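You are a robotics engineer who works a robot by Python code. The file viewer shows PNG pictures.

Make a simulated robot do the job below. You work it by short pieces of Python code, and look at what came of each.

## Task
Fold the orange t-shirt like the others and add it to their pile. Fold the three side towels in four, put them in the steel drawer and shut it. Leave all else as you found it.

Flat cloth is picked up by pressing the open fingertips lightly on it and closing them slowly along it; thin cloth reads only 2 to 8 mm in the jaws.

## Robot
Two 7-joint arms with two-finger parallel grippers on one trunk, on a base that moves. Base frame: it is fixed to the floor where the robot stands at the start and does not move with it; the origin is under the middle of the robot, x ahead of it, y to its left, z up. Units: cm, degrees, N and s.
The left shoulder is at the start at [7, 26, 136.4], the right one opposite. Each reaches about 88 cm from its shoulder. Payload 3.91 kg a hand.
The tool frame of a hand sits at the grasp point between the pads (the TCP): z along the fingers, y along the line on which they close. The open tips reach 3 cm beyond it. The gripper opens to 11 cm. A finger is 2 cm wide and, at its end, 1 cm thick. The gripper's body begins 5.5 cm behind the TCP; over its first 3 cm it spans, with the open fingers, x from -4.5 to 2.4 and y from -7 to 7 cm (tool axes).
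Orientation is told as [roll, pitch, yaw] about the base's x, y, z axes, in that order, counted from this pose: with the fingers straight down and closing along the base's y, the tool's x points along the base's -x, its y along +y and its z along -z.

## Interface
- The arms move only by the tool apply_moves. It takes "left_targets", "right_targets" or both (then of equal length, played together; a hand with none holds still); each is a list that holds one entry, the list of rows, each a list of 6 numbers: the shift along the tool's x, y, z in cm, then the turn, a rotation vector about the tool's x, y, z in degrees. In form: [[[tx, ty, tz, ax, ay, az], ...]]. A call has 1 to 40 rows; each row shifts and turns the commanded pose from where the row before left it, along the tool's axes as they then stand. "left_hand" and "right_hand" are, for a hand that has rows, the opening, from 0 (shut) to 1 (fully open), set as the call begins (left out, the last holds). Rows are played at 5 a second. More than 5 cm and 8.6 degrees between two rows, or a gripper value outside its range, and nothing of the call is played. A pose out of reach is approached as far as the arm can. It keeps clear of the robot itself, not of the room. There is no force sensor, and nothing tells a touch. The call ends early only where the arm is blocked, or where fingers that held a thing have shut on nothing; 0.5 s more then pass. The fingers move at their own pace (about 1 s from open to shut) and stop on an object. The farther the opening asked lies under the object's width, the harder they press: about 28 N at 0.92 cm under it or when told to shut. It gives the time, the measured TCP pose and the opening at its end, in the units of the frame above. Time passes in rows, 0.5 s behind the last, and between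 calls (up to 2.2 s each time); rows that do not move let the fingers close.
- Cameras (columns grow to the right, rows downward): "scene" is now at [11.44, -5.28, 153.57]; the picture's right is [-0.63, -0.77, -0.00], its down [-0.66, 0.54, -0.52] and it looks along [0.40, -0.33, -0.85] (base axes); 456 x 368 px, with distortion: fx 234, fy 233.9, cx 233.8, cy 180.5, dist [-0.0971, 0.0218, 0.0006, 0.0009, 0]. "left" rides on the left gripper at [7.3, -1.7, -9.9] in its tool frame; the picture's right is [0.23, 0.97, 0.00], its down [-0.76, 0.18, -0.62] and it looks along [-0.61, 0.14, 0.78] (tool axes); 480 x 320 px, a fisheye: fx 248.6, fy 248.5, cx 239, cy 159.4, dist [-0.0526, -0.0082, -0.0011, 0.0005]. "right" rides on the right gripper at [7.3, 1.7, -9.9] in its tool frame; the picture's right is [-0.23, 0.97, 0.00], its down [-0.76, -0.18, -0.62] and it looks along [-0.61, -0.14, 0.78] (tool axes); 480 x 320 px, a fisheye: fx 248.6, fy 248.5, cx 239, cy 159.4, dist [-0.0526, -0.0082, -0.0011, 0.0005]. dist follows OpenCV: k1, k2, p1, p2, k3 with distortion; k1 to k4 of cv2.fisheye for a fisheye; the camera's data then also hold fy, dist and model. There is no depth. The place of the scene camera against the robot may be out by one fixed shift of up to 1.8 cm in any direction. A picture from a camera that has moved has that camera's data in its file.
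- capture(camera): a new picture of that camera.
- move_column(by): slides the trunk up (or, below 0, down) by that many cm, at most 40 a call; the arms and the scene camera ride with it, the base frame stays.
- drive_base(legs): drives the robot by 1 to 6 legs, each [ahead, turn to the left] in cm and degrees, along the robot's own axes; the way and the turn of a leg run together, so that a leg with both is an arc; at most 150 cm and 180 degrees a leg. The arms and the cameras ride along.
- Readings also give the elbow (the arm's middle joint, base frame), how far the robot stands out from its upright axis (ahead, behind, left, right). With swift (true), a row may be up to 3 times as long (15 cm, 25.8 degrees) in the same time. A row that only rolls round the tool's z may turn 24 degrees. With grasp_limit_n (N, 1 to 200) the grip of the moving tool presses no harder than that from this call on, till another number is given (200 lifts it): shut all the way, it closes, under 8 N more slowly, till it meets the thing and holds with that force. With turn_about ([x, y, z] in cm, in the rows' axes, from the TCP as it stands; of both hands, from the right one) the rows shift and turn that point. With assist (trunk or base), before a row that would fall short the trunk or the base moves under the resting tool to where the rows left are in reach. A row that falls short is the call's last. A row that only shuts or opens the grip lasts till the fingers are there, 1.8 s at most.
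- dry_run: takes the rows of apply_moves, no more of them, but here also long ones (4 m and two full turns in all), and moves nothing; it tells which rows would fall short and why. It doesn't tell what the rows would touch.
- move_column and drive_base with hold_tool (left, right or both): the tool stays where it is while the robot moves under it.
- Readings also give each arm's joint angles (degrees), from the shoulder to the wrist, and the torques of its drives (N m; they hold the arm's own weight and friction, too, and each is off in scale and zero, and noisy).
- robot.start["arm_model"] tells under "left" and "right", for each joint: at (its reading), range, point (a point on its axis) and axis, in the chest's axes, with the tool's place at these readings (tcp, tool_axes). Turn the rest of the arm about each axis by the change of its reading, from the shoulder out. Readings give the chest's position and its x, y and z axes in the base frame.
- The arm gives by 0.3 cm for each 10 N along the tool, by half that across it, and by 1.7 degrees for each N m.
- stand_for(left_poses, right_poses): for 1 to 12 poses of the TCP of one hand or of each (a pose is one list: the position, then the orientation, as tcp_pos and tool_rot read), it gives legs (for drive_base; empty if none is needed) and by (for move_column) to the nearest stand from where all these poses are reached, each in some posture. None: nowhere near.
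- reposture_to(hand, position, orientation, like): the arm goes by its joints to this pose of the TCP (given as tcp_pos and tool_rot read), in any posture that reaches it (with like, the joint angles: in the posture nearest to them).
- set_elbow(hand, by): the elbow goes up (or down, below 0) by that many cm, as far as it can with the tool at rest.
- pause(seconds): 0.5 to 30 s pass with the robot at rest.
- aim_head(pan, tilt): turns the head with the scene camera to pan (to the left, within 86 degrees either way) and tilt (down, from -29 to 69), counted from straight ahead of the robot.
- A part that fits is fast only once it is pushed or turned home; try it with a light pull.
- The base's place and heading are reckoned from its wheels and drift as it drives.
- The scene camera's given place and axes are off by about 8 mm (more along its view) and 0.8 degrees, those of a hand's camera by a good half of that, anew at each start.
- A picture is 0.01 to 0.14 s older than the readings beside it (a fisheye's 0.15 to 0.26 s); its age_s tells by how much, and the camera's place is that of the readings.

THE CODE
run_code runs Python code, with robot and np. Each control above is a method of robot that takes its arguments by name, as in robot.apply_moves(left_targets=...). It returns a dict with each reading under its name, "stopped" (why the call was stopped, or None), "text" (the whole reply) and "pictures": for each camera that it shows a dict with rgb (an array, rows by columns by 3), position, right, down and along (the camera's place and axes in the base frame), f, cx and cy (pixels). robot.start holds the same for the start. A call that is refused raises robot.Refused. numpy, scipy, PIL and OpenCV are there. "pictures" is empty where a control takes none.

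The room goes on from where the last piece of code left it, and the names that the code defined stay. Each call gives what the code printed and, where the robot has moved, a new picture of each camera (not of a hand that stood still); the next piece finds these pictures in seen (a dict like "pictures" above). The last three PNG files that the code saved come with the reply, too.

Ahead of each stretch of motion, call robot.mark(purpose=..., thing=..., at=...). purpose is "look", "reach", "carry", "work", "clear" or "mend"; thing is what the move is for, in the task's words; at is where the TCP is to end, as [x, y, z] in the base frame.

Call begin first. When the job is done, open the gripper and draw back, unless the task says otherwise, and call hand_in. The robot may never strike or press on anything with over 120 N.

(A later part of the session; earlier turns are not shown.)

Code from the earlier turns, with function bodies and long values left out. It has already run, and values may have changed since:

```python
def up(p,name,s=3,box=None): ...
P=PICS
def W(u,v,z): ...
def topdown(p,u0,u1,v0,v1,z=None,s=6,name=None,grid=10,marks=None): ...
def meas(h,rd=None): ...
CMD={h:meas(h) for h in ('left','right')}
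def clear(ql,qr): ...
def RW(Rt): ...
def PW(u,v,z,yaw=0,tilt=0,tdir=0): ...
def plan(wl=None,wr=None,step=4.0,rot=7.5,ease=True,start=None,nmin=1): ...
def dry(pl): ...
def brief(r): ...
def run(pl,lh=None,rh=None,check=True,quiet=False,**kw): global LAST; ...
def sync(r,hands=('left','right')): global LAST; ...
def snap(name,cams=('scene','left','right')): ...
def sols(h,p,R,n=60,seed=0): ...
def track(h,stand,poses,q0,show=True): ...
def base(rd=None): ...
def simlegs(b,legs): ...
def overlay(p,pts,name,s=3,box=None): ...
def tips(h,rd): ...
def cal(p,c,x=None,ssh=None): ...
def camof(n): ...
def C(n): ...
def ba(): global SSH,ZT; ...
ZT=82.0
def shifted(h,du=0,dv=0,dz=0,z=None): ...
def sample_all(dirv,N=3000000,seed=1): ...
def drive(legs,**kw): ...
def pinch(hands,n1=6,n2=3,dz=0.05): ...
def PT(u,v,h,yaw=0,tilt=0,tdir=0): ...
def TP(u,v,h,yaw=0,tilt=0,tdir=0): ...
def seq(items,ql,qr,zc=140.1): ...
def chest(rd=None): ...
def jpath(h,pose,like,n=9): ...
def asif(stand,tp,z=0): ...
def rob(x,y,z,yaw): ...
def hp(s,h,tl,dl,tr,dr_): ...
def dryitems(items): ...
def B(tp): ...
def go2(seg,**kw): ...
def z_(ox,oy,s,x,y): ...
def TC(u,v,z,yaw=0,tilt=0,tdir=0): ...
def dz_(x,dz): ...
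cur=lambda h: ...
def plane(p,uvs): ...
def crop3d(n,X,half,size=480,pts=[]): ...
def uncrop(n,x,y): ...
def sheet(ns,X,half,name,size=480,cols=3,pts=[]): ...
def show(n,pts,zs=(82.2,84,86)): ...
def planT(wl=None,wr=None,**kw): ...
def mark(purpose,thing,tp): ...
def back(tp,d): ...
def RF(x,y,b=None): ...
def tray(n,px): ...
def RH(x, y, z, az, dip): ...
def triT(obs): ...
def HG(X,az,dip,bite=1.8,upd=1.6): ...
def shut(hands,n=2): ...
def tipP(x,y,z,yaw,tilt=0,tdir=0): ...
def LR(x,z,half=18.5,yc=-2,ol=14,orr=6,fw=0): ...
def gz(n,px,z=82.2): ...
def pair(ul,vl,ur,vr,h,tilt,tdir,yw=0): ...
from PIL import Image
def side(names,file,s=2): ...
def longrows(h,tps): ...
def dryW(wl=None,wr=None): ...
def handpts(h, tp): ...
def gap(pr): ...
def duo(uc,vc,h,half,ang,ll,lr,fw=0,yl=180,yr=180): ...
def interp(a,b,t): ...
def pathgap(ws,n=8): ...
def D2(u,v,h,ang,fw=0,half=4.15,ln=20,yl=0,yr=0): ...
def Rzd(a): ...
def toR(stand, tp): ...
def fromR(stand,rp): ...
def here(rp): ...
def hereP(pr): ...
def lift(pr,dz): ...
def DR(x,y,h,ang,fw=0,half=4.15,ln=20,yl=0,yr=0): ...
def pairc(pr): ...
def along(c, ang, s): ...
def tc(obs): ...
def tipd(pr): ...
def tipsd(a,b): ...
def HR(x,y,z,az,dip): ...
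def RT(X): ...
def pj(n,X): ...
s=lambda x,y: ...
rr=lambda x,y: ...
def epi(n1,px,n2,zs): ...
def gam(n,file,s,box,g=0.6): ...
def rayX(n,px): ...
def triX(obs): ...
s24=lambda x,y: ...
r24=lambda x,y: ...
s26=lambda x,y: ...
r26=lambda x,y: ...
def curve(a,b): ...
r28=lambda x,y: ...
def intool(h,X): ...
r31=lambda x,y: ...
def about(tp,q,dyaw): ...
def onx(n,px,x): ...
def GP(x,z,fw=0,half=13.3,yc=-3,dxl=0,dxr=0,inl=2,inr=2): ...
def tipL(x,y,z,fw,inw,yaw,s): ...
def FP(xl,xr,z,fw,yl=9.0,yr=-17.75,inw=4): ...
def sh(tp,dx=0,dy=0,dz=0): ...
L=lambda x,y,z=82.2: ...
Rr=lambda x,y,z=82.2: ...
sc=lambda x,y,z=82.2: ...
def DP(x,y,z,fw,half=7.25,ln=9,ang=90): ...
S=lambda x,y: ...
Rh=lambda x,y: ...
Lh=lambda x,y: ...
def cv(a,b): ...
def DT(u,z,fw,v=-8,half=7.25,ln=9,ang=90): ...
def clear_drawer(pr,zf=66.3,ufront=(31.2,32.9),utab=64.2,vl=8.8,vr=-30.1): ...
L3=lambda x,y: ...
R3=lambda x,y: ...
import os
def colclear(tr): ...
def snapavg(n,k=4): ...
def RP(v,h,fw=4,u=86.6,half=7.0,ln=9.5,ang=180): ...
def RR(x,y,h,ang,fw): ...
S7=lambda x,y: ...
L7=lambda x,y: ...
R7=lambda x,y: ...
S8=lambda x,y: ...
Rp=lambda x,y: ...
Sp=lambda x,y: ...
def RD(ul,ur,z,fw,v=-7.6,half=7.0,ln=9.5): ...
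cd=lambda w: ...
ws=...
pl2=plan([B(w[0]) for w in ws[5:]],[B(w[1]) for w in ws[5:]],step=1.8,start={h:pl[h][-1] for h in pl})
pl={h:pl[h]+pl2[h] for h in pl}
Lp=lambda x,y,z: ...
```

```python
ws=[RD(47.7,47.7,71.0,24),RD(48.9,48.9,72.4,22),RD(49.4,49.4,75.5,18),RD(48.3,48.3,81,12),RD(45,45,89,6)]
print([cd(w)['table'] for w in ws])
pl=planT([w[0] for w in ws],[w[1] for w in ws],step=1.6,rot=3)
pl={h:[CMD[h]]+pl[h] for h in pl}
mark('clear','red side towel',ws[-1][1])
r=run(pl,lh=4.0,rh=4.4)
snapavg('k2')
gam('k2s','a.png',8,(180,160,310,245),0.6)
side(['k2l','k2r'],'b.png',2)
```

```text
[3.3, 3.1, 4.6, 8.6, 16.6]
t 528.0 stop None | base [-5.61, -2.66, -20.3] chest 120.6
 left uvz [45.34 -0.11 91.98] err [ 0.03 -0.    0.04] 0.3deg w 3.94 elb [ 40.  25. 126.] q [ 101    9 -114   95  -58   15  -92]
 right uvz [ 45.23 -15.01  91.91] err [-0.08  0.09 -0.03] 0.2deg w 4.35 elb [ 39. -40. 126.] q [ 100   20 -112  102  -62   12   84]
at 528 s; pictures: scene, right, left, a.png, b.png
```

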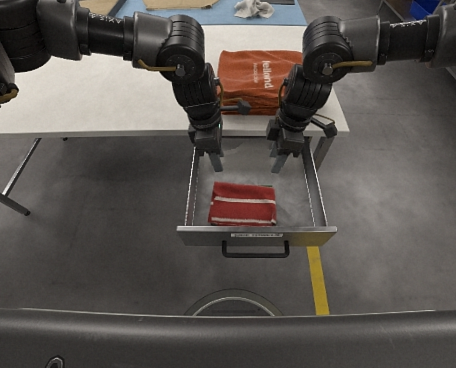

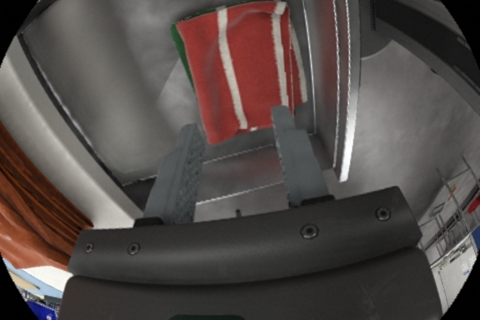

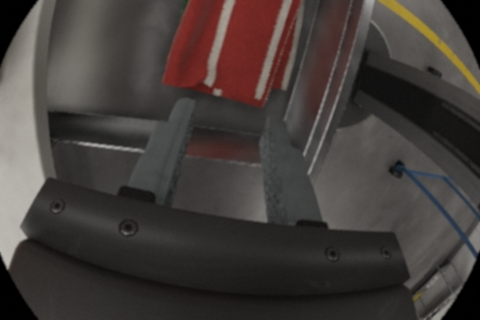

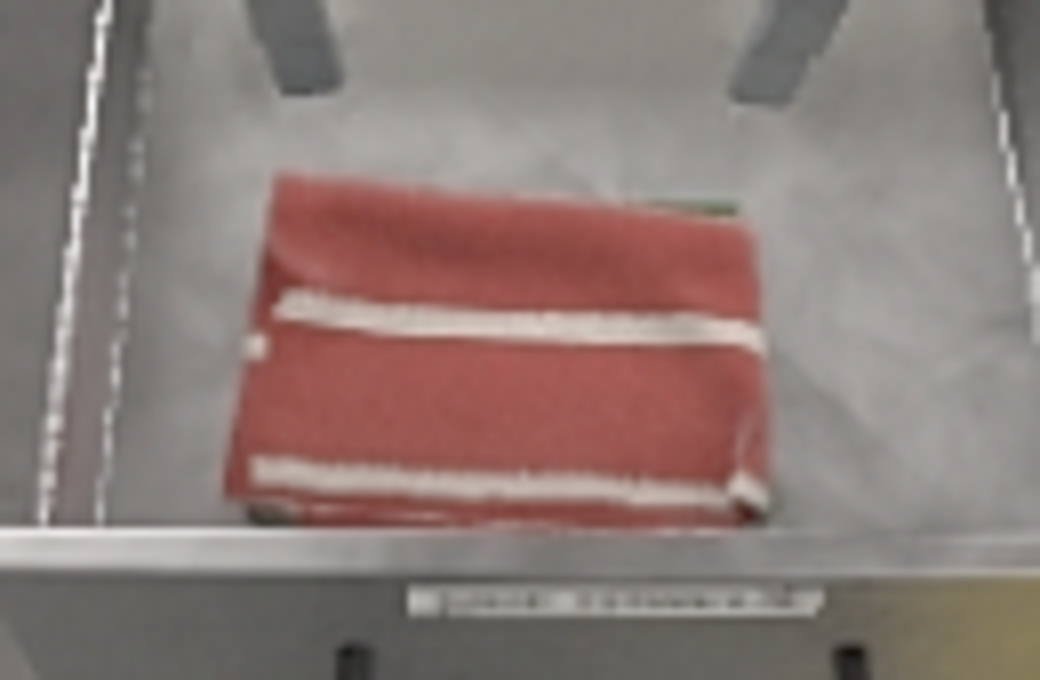

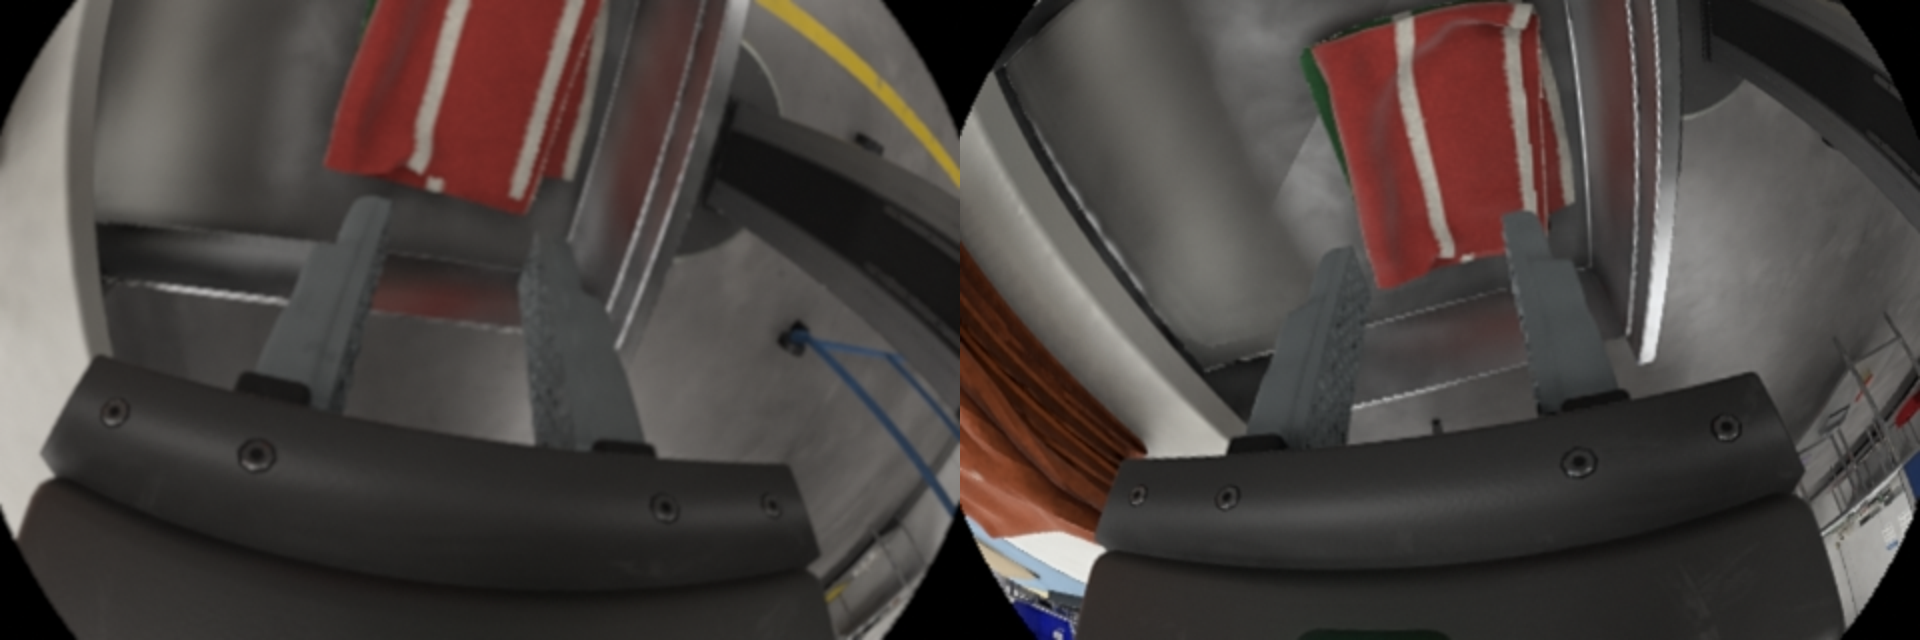

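```python
Lp=lambda x,y:('k2l',(x/2-.5,y/2-.5)); Rp=lambda x,y:('k2r',((x-960)/2-.5,y/2-.5)); Sp=lambda x,y:('k2s',(180+x/8-.5,160+y/8-.5))
for nm,ob in [('L4',[Lp(574,181),Rp(1574,204)]),('L2',[Lp(526,214),Sp(222,497)]),('L1',[Lp(526,199),Sp(250,478)]),('rimL',[Lp(325,166),Rp(1382,288),Sp(276,175)]),('rimR',[Rp(1311,50),Sp(752,226)]),('freeR',[Rp(1534,4),Sp(768,503)])]:
    X,res=triT(ob); print(nm,X.round(1),res)
ims=[]
for n in ('k2l','k2r'):
    topdown(C(n),30,56,-23,10,69,24,'t.png',2); ims.append(Image.open('t.png').copy())
os.remove('t.png')
o=Image.new('RGB',(792*2,624))
for i,im in enumerate(ims): o.paste(im,(792*i,0))
o.save('a.png')
```

```text
L4 [33.9  0.8 68.1] [0.12 0.12]
L2 [37.1  3.8 68.8] [0.04 0.04]
L1 [37.6  2.6 69.5] [0.04 0.04]
rimL [51.1  2.4 70.4] [0.31 0.22 0.17]
rimR [ 49.5 -17.6  69.2] [0.12 0.12]
freeR [ 35.9 -17.1  71.4] [0.25 0.25]
at 528 s; pictures: a.png
```

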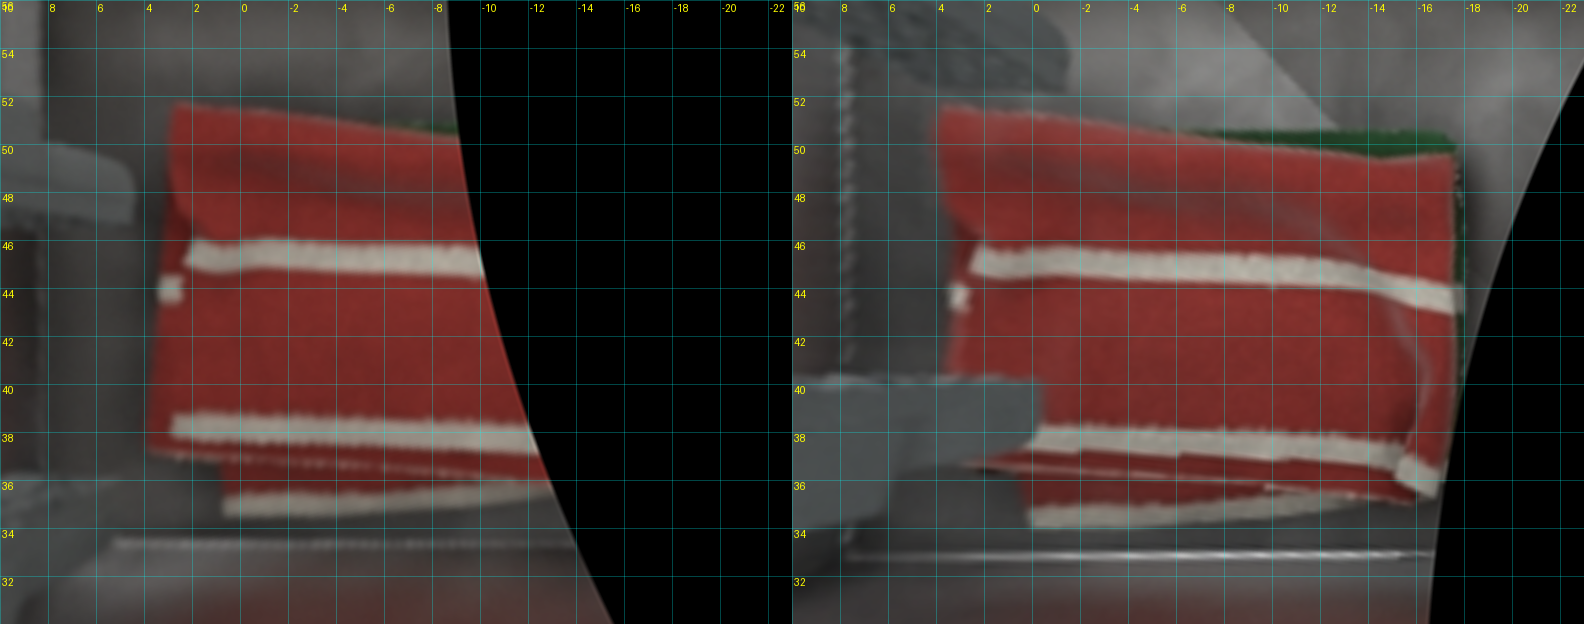

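```python
import itertools
for x in (40,46,52,58,64):
    out=[]
    for fw in (-45,-60,-75,-90):
        ws=[DR(max(x,44),0,8,90,-15,7,10),DR(x-3,0,4,90,fw*0.7,7,10),DR(x,0,0.4,90,fw,7,10)]
        t=dryW([w[0] for w in ws],[w[1] for w in ws]); out.append('ok' if 'every row' in t else t[:70])
    print(x,out)
```

```text
40 ['left hand would fall short: row 2, 3 (row 2: joint 2, 4 at its end (1 ', 'left hand would fall short: row 2, 3 (row 2: the arm would meet the ot', 'left hand would fall short: row 2, 3 (row 2: the arm would meet the ot', 'left hand would fall short: row 2, 3 (row 2: joint 4 at its end (1 is ']
46 ['left hand would fall short: row 3 (row 3: the arm would meet the other', 'left hand would fall short: row 2, 3 (row 2: the arm would meet the ot', 'left hand would fall short: row 2, 3 (row 2: the arm would meet the ot', 'left hand would fall short: row 2, 3 (row 2: the arm would meet the ot']
52 ['ok', 'left hand would fall short: row 3 (row 3: joint 3, 5 at its end (1 is ', 'left hand would fall short: row 2, 3 (row 2: joint 5 at its end (1 is ', 'left hand would fall short: row 2, 3 (row 2: the arm would meet the ot']
58 ['ok', 'ok', 'ok', 'ok']
64 ['ok', 'ok', 'left hand would fall short: row 3 (row 3: joint 3 at its end (1 is at ', 'left hand would fall short: row 3 (row 3: joint 3 at its end (1 is at ']
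at 528 s; pictures: scene
```

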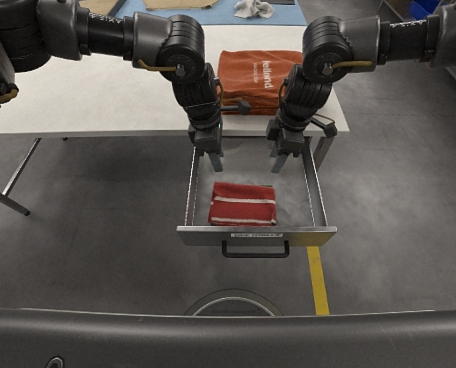

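```python
def test_stand(S,ve=103,lean=45,glean=60,verbose=False):
    def at(u,v,h,ang,fw):
        return tuple(here(toR(S,p)) for p in D2(u,v,h,ang,fw,7.1,10))
    ws=[DR(58,0,12,95,-25,7.1,10),at(78,111,7,130,-lean),at(80.5,113.5,1,135,-lean),at(73,(113.5+ve)/2,1,112,-lean),at(65.3,ve,1,90,-lean),at(62,ve,4,90,-lean-5),at(59.5,ve,1.5,90,-glean),at(62.6,ve,0.3,90,-glean),at(62,ve,6,90,-35),DR(50,-2,14,85,-5,7.1,10),DR(32,-2,15,90,17,7.1,10)]
    return dryW([w[0] for w in ws],[w[1] for w in ws])[:160]
for S,ve in [((11,83,20),103),((8,82,20),103),((8,95,10),106),((6,108,0),108),((14,72,30),101)]:
    print(S,ve,test_stand(S,ve))
```

```text
(11, 83, 20) 103 left hand would fall short: row 7 (row 7: joint 3, 7 at its end (1 is at the shoulder); short by 0.8 cm and 2.0 degrees; another posture of the arm reaches the 
(8, 82, 20) 103 right hand would fall short: row 7, 8 (row 7: joint 2, 5 at its end (1 is at the shoulder); short by 2.3 cm and 6.0 degrees; another posture of the arm reaches 
(8, 95, 10) 106 left hand would fall short: row 7 (row 7: joint 3, 7 at its end (1 is at the shoulder); short by 0.8 cm and 2.0 degrees; another posture of the arm reaches the 
(6, 108, 0) 108 every row is in reach
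(14, 72, 30) 101 left hand would fall short: row 7 (row 7: joint 3, 7 at its end (1 is at the shoulder); short by 0.5 cm and 1.0 degrees; another posture of the arm reaches the
at 528 s; pictures: scene
```

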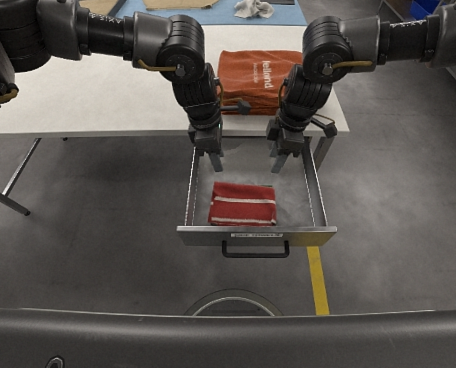

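```python
for S,ve,gl in [((4,108,0),108,60),((4,108,0),108,70),((3,104,5),108,65),((6,106,-2),106,60),((5,110,2),110,65)]:
    print(S,ve,gl,test_stand(S,ve,45,gl))
for p in [(725,358),(835,345),(873,345)]: print(gz('g37l',(p[0]/2,p[1]/2),0).round(0))
for p in [(692,345),(785,365)]: print(gz('g35l',(p[0]/2,p[1]/2),0).round(0))
gam('g35l','a.png',4,(280,100,480,300),0.7)
gam('g42l','b.png',4,(330,120,480,300),0.7)
```

```text
(4, 108, 0) 108 60 right hand would fall short: row 3 (row 3: the arm is stretched; short by 2.3 cm and 2.0 degrees; another posture of the arm reaches the last pose; with assist 
(4, 108, 0) 108 70 right hand would fall short: row 3 (row 3: the arm is stretched; short by 2.3 cm and 2.0 degrees; another posture of the arm reaches the last pose; with assist 
(3, 104, 5) 108 65 left hand would fall short: row 7 (row 7: joint 3 at its end (1 is at the shoulder); short by 0.8 cm and 3.0 degrees; another posture of the arm reaches the las
(6, 106, -2) 106 60 left hand would fall short: row 7 (row 7: joint 3, 5 at its end (1 is at the shoulder); short by 1.1 cm and 3.0 degrees; another posture of the arm reaches the 
(5, 110, 2) 110 65 every row is in reach
[-63. 191.   0.]
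[-156.  181.    0.]
[-214.  180.   -0.]
[ -2. 192.   0.]
[-63. 191.   0.]
at 528 s; pictures: scene, a.png, b.png
```

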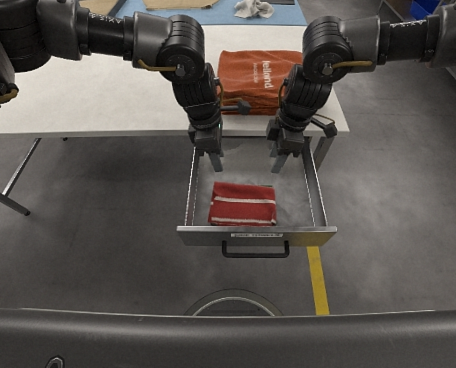

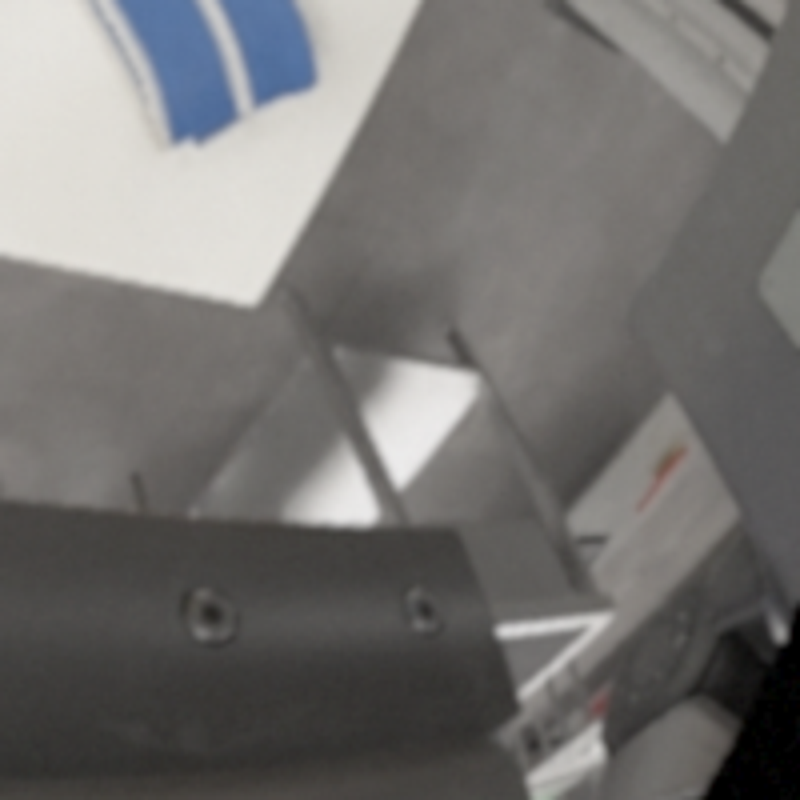

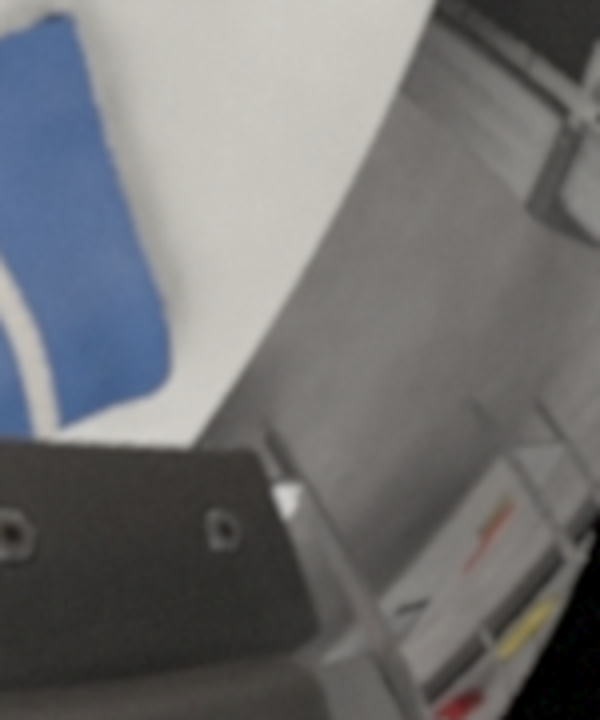

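```python
legs=[(0,89.5),(101.5,0),(20,-90)]
tr=simlegs(base(),legs); print(tr[[19,39,59]].round(1),colclear(tr))
robot.mark(purpose='reach',thing='blue side towel',at=[round(float(x),1) for x in W(83,106,85)])
r=drive(legs)
snapavg('m1')
up(P['m1s'],'a.png',2.5)
topdown(C('m1s'),58,102,95,135,83.3,20,'b.png',2)
```

```text
[[ -4.3  -4.5  90. ]
 [ -4.3  97.   90. ]
 [  8.4 109.8  -0. ]] 17.299787524575983
t 541.2 stop None | base [47.55, 98.68, -19.9] chest 120.6
 left uvz [ 59.1  113.78  91.9 ] err [0. 0. 0.] 0.0deg w 3.94 elb [ 53. 139. 126.] q [ 101    9 -113   95  -58   15  -93]
 right uvz [59.19 98.75 91.89] err [0. 0. 0.] 0.0deg w 4.35 elb [ 53.  74. 126.] q [ 100   20 -111  102  -62   12   83]
base [  9.41 109.13   0.9 ]
at 541 s; pictures: scene, right, left, a.png, b.png
```

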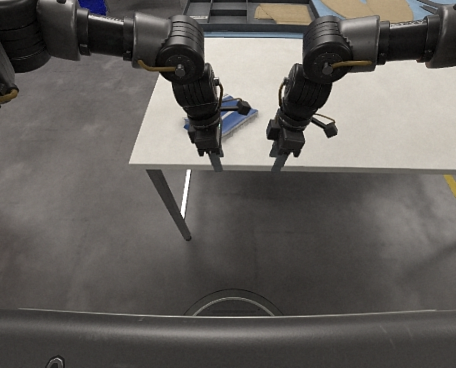

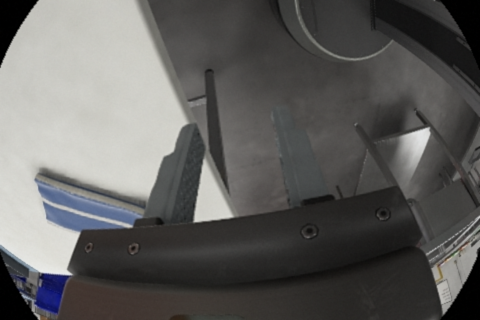

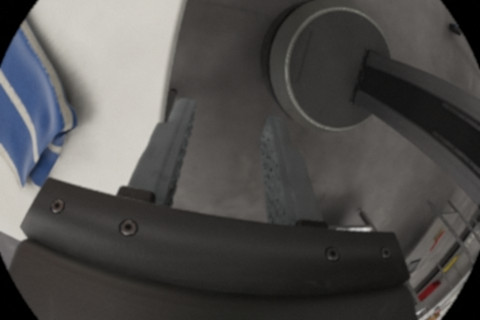

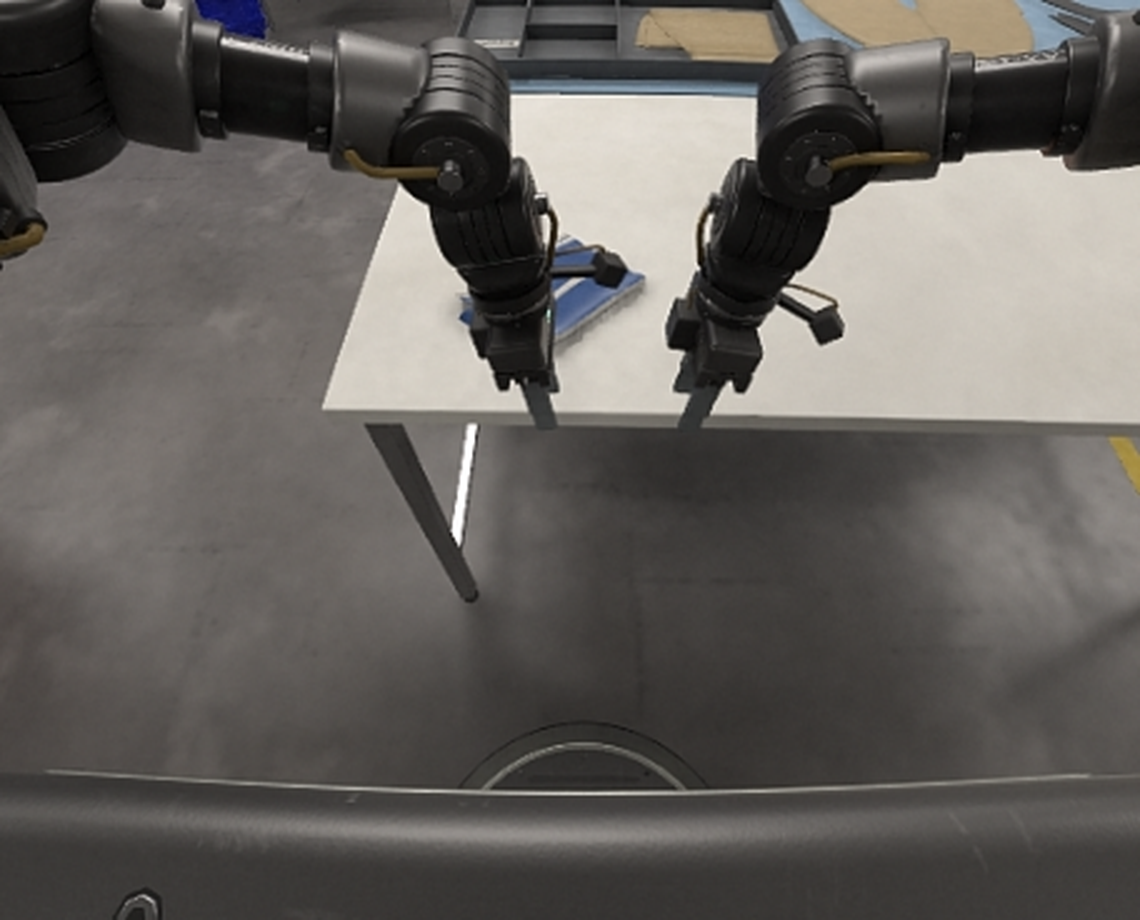

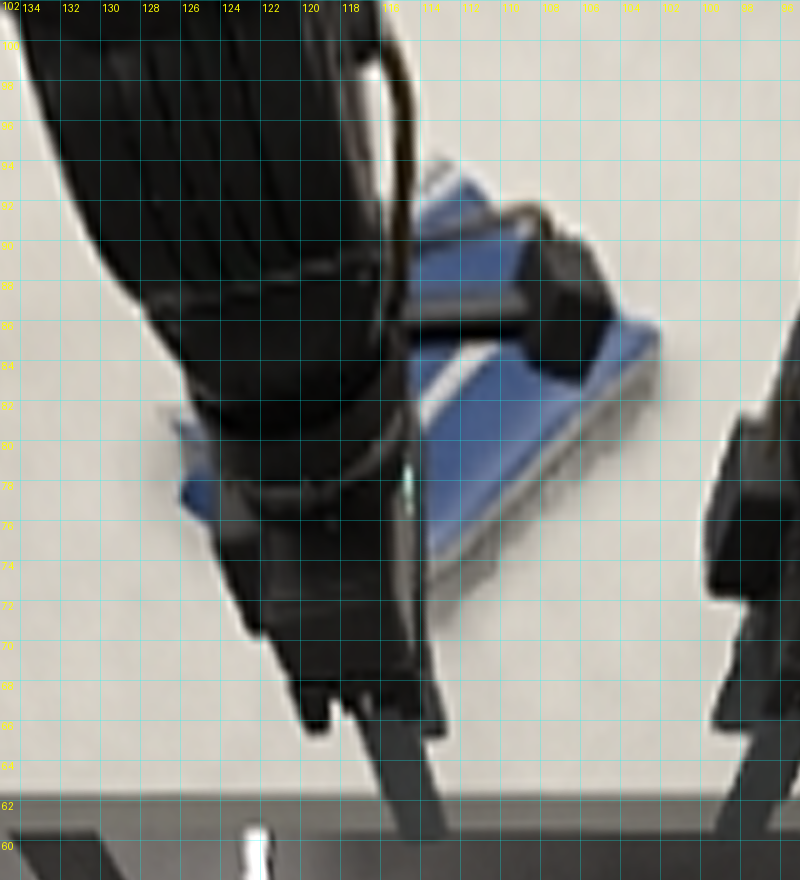

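```python
ims=[]
for n in ('m1l','g36l','g39s'):
    topdown(C(n),64,98,99,131,83.3,20,'t.png',2); ims.append(Image.open('t.png').copy())
os.remove('t.png')
o=Image.new('RGB',(640*3,680))
for i,im in enumerate(ims): o.paste(im,(640*i,0))
o.save('a.png')
gam('m1l','b.png',6,(0,0,140,210),0.7)
gam('m1r','c.png',7,(10,150,170,260),0.7)
print(gz('m1l',(166,100),82),gz('m1l',(181,20),82),gz('m1r',(160,50),82),gz('m1r',(222,200),82),gz('m1s',(240,165.5),82))
```

```text
[ 63.09 114.88  82.  ] [ 63.08 108.1   82.  ] [63.07 95.23 82.  ] [ 63.75 115.95  82.  ] [ 62.96 107.74  82.  ]
at 541 s; pictures: a.png, b.png, c.png
```

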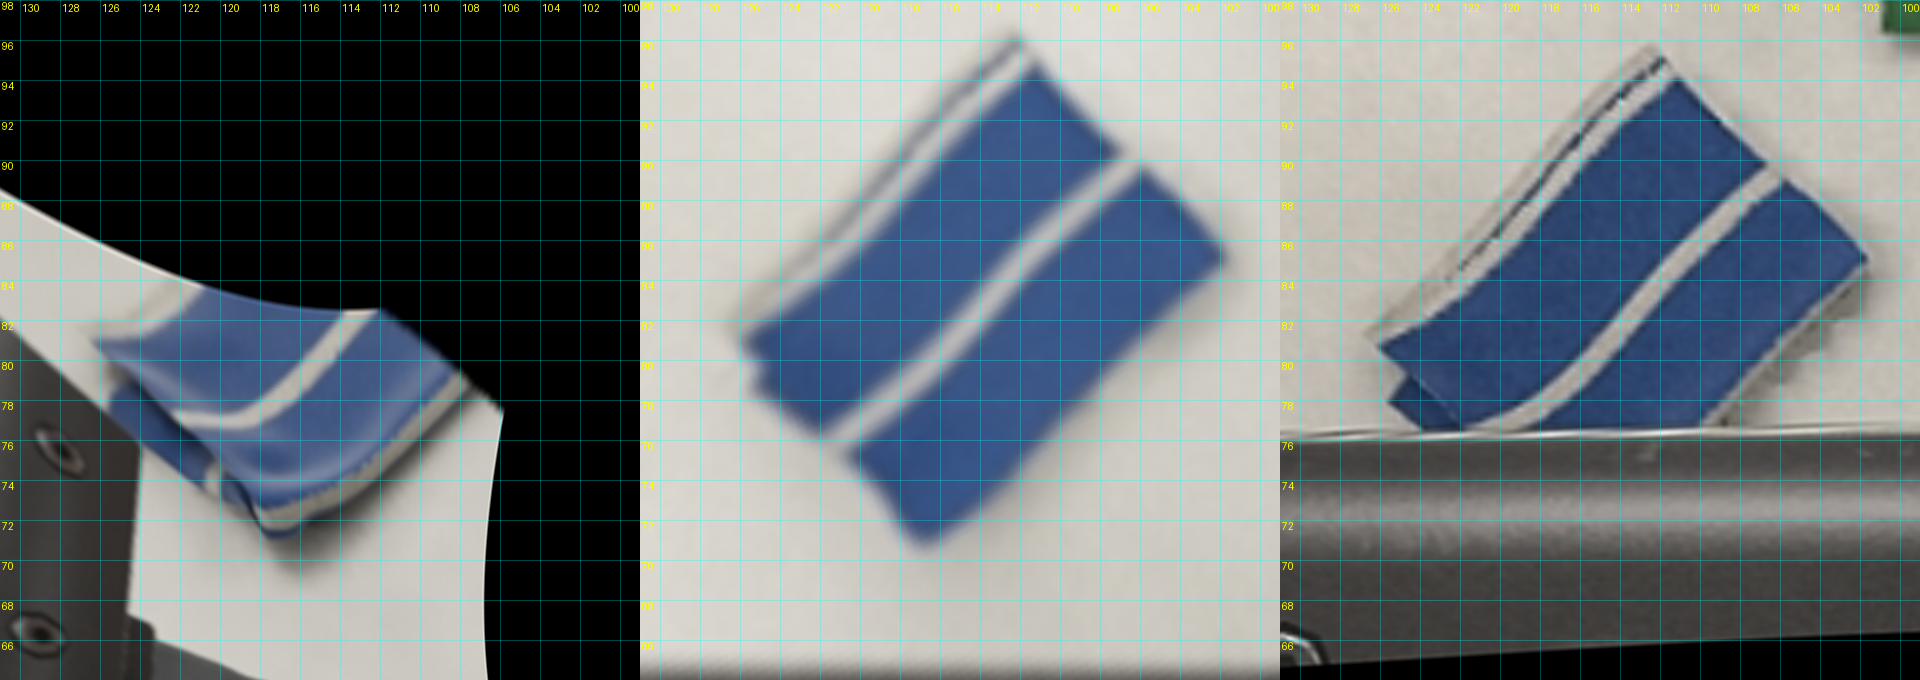

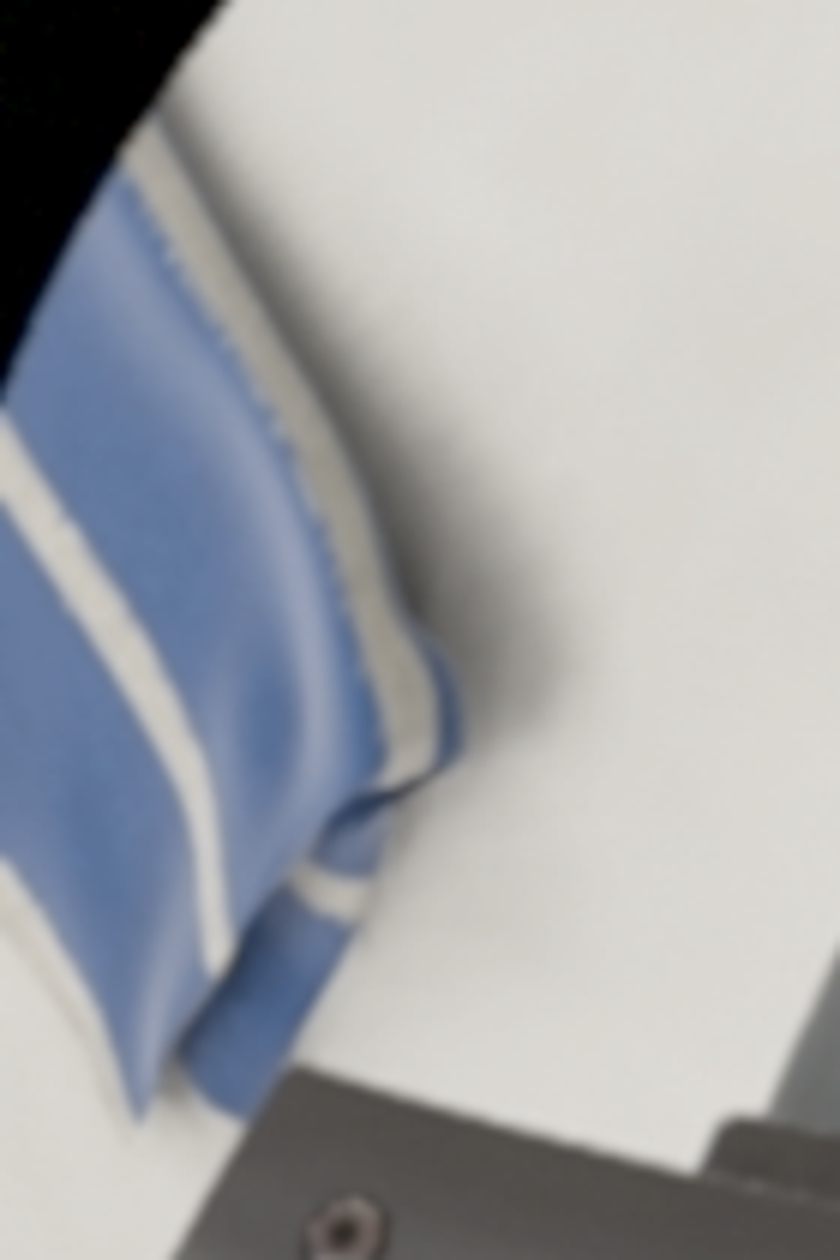

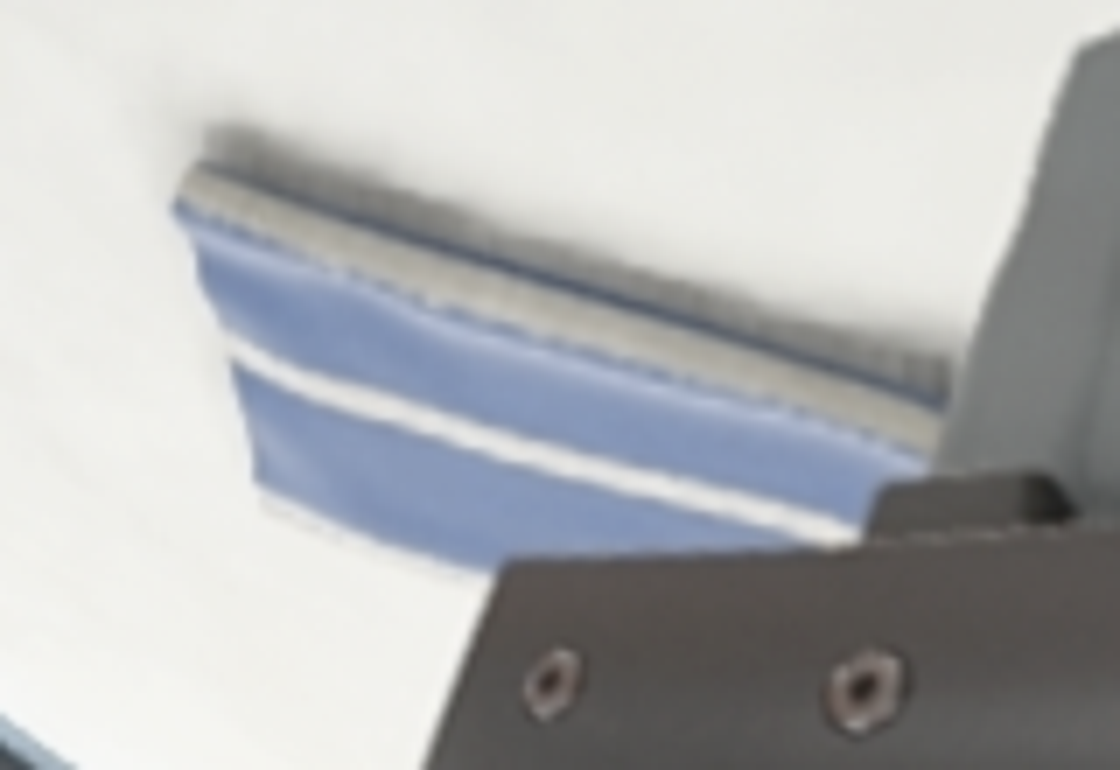

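```python
def BP(u,v,h,ang,fw,half=7.1,ln=10): return D2(u,v,h,ang,fw,half,ln)
c0=(78+6*0.731,109.5+6*0.682); ve=109.5
pre=[BP(66,108,9,100,-18),BP(75,111,7.5,120,-36),BP(c0[0]-1,c0[1]-1,4.5,133,-45)]
drag=[BP(*c0,1,133,-45),BP(78,112.5,1,120,-45),BP(72,111,1,103,-45),BP(65.6,ve,1,90,-45)]
for gl in (45,50,55,60,65):
    gr=[BP(63,ve,4,90,-45),BP(59.5,ve,1.5,90,-gl),BP(62.6,ve,0.3,90,-gl),BP(62,ve,6,90,-35),DR(50,-2,14,85,-5,7.1,10),DR(32,-2,15,90,17,7.1,10)]
    ws=pre+drag+gr
    print(gl,dryW([w[0] for w in ws],[w[1] for w in ws])[:230])
print(pathgap([(cur('left'),cur('right'))]+pre+drag))
```

```text
45 every row is in reach
50 every row is in reach
55 left hand would fall short: row 9 (row 9: joint 5 at its end (1 is at the shoulder); short by 1.2 cm and 2.0 degrees; another posture of the arm reaches the last pose; with assist the robot looks for a place from which the rows ar
60 left hand would fall short: row 9, 10 (row 9: the arm would meet the other arm; short by 2.2 cm and 7.0 degrees; another posture of the arm reaches the last pose; with assist the robot looks for a place from which the rows are in 
65 left hand would fall short: row 9, 10, 11 (row 9: the arm would meet the other arm; short by 3.0 cm and 12.0 degrees; another posture of the arm reaches the last pose; with assist the robot looks for a place from which the rows ar
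3.4
at 541 s; pictures: scene
```

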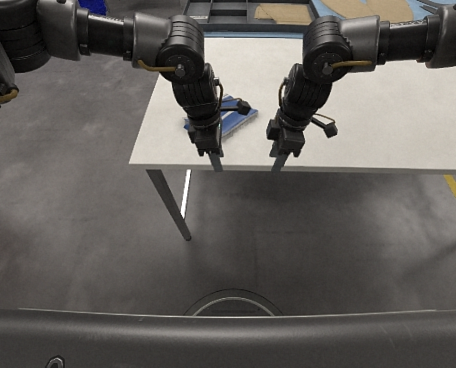

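```python
mark('reach','blue side towel',drag[0][1])
pl=planT([w[0] for w in pre],[w[1] for w in pre],step=3,rot=7); print(len(pl['left']))
r=run(pl,lh=0,rh=0)
snapavg('m2')
side(['m2l','m2r'],'a.png',2)
gam('m2s','b.png',6,(160,70,320,190),0.75)
```

```text
12
t 544.1 stop None | base [47.55, 98.68, -19.9] chest 120.5
 left uvz [ 74.67 116.7   88.57] err [ 0.   -0.04 -0.02] 0.2deg w 0.00 elb [ 53. 126. 121.] q [  94  -12 -127   70  -74  -27  -54]
 right uvz [ 85.04 105.59  88.63] err [-0.02 -0.    0.04] 0.2deg w 0.00 elb [ 54.  79. 116.] q [  85   11 -117   52  -17   16   12]
at 544 s; pictures: scene, right, left, a.png, b.png
```

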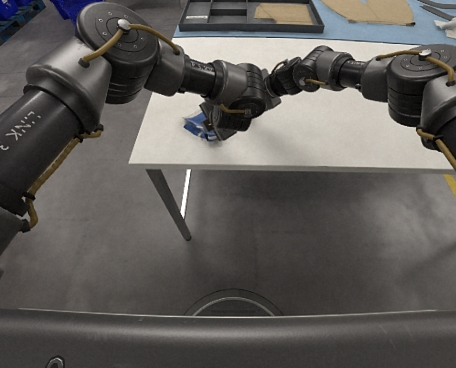

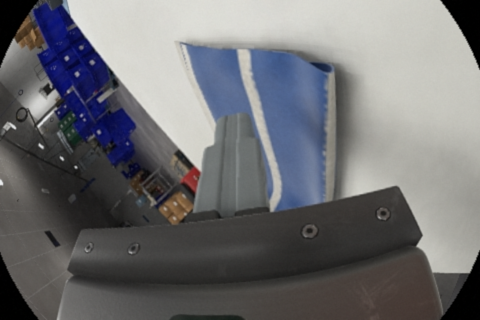

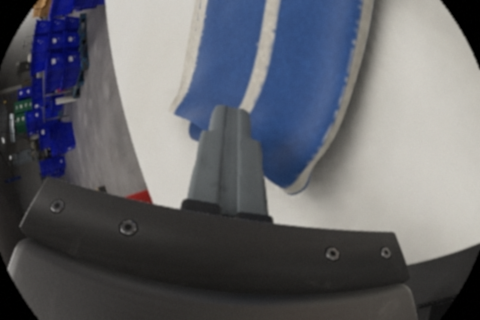

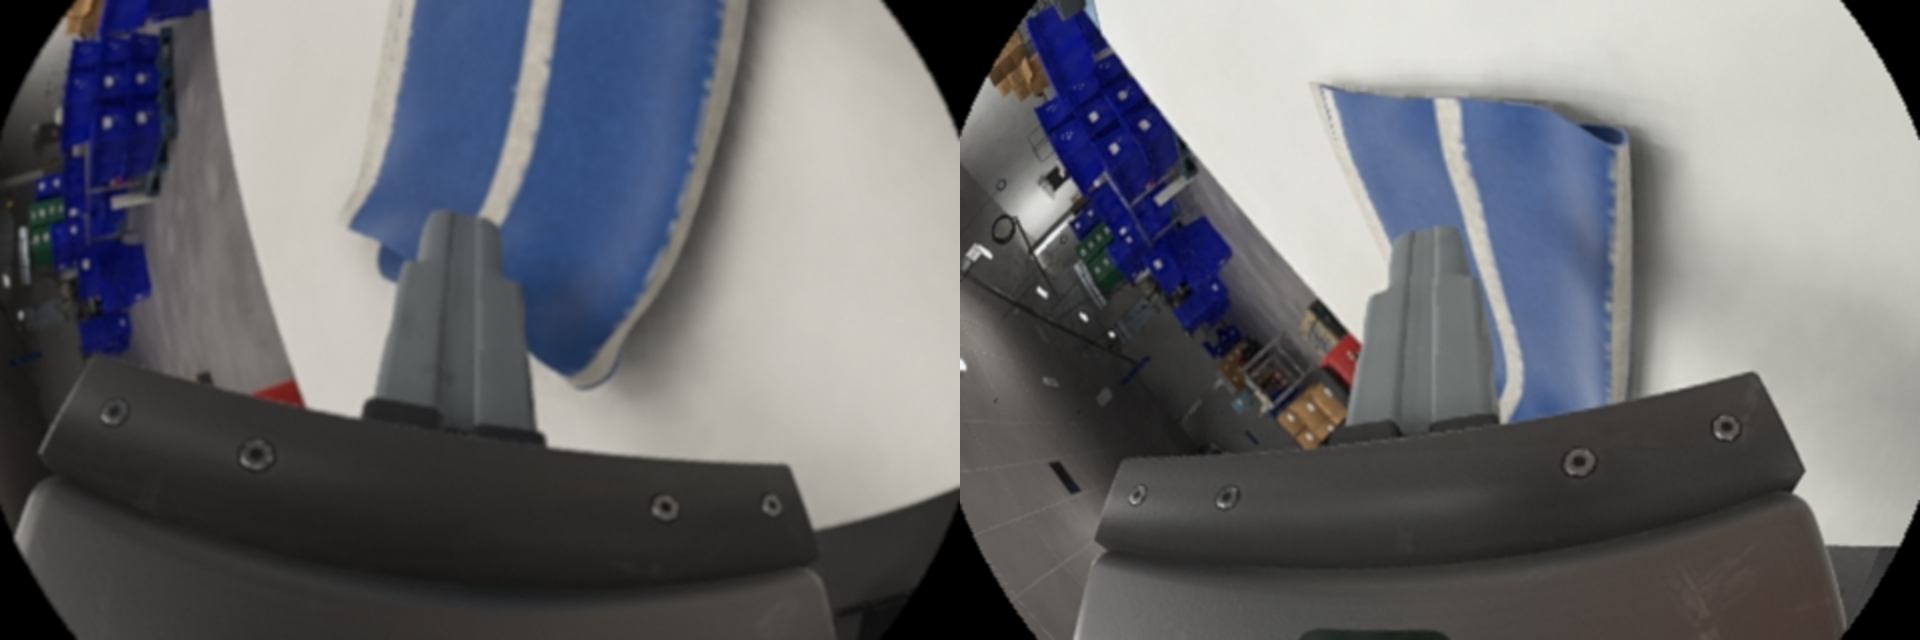

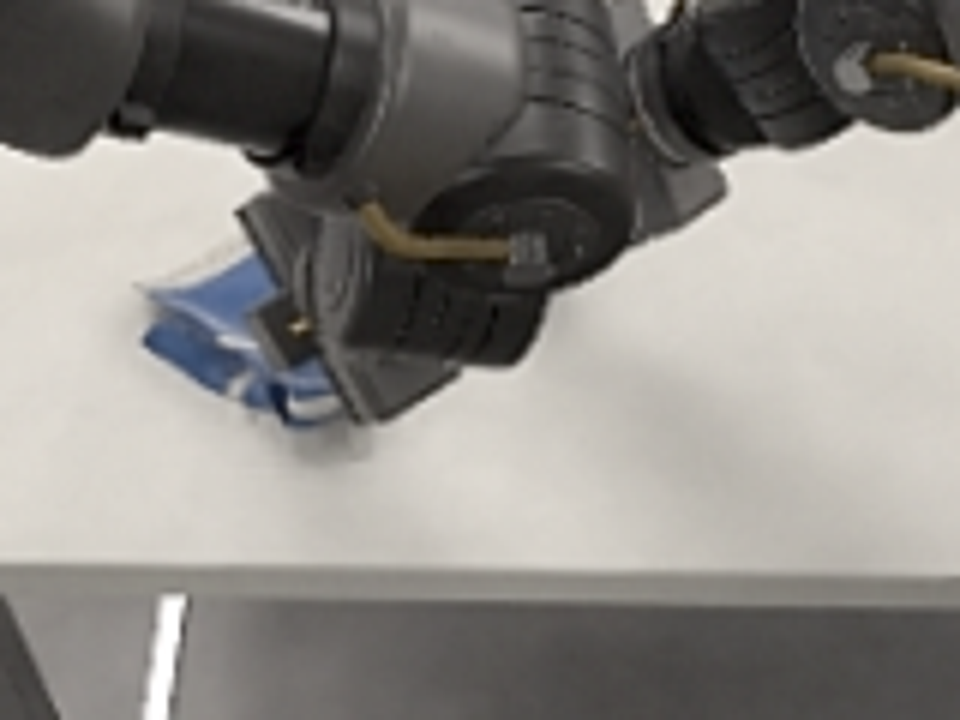

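```python
mk=[(p[0]+3*p[1][:,2])[:2] for p in drag[0]]; print(mk)
ims=[]
for n in ('m2l','m2r'):
    topdown(C(n),66,98,99,131,83.3,22,'t.png',2,marks=mk); ims.append(Image.open('t.png').copy())
os.remove('t.png')
o=Image.new('RGB',(704*2,704))
for i,im in enumerate(ims): o.paste(im,(704*i,0))
o.save('a.png')
print(triT([('m2l',(585/2,386/2)),('m1l',(440/6,770/6))]),triT([('m2r',((1622-960)/2,135/2)),('m1r',(10+185/7,150+180/7))]))
```

```text
[array([ 77.54, 118.78]), array([ 87.23, 108.4 ])]
(array([ 71.21, 117.68,  83.63]), array([0.09, 0.09])) (array([ 85.23, 102.01,  82.81]), array([0.05, 0.05]))
at 544 s; pictures: a.png
```

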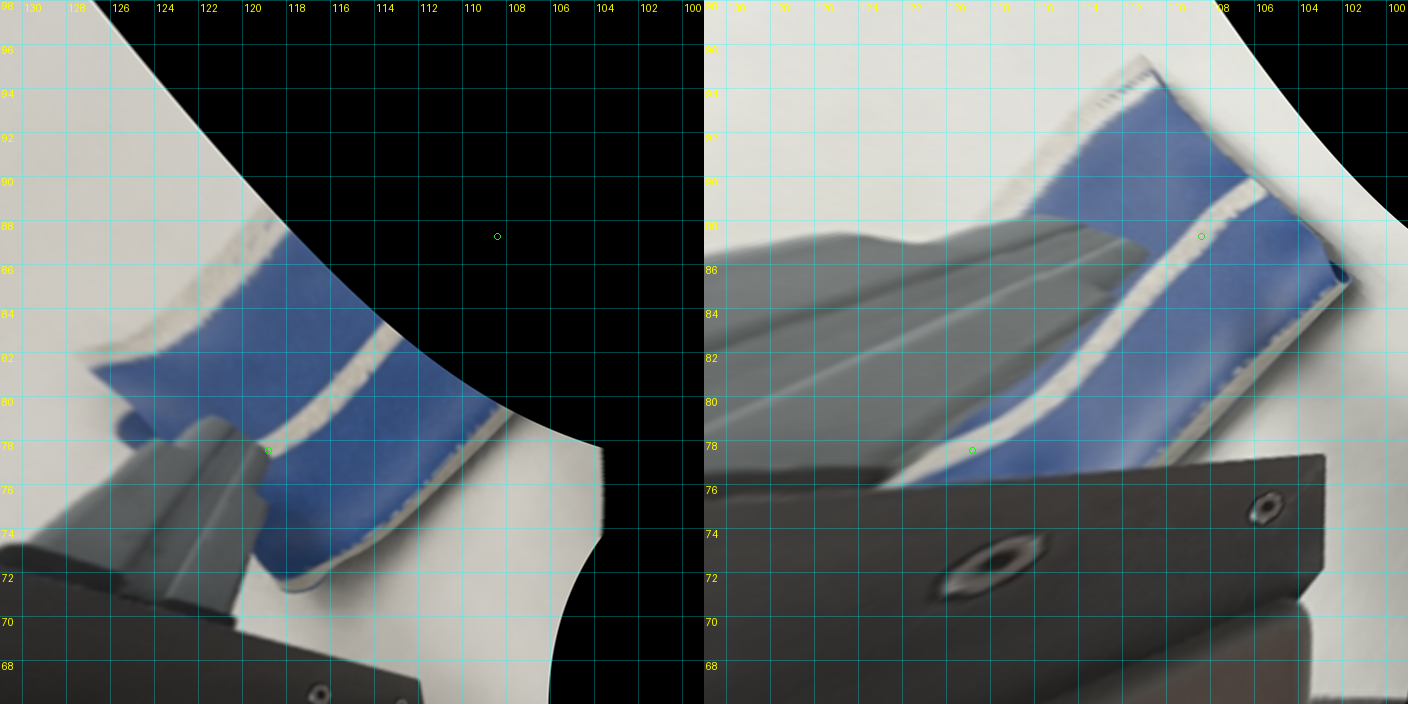

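```python
ws=[BP(c0[0]-0.2,c0[1]-0.2,2.2,133,-45),BP(*c0,1.0,133,-45)]
r=run(planT([w[0] for w in ws],[w[1] for w in ws],step=0.9))
def tiph(h): p,R=meas(h); return round(float(p[2]+3*R[2,2]-ZT),2)
print(tiph('left'),tiph('right'))
snap('m3'); side(['m3l','m3r'],'a.png',2)
```

```text
t 545.6 stop None | base [47.55, 98.68, -19.9] chest 120.6
 left uvz [ 75.67 117.72  85.25] err [ 0.01 -0.02  0.16] 0.1deg w 0.00 elb [ 53. 126. 118.] q [  88  -10 -127   65  -71  -30  -60]
 right uvz [ 86.03 106.64  85.26] err [-0.03  0.05  0.17] 0.2deg w 0.00 elb [ 54.  83. 113.] q [  80    6 -118   40  -15   21   10]
1.16 1.17
at 546 s; pictures: scene, right, left, a.png
```

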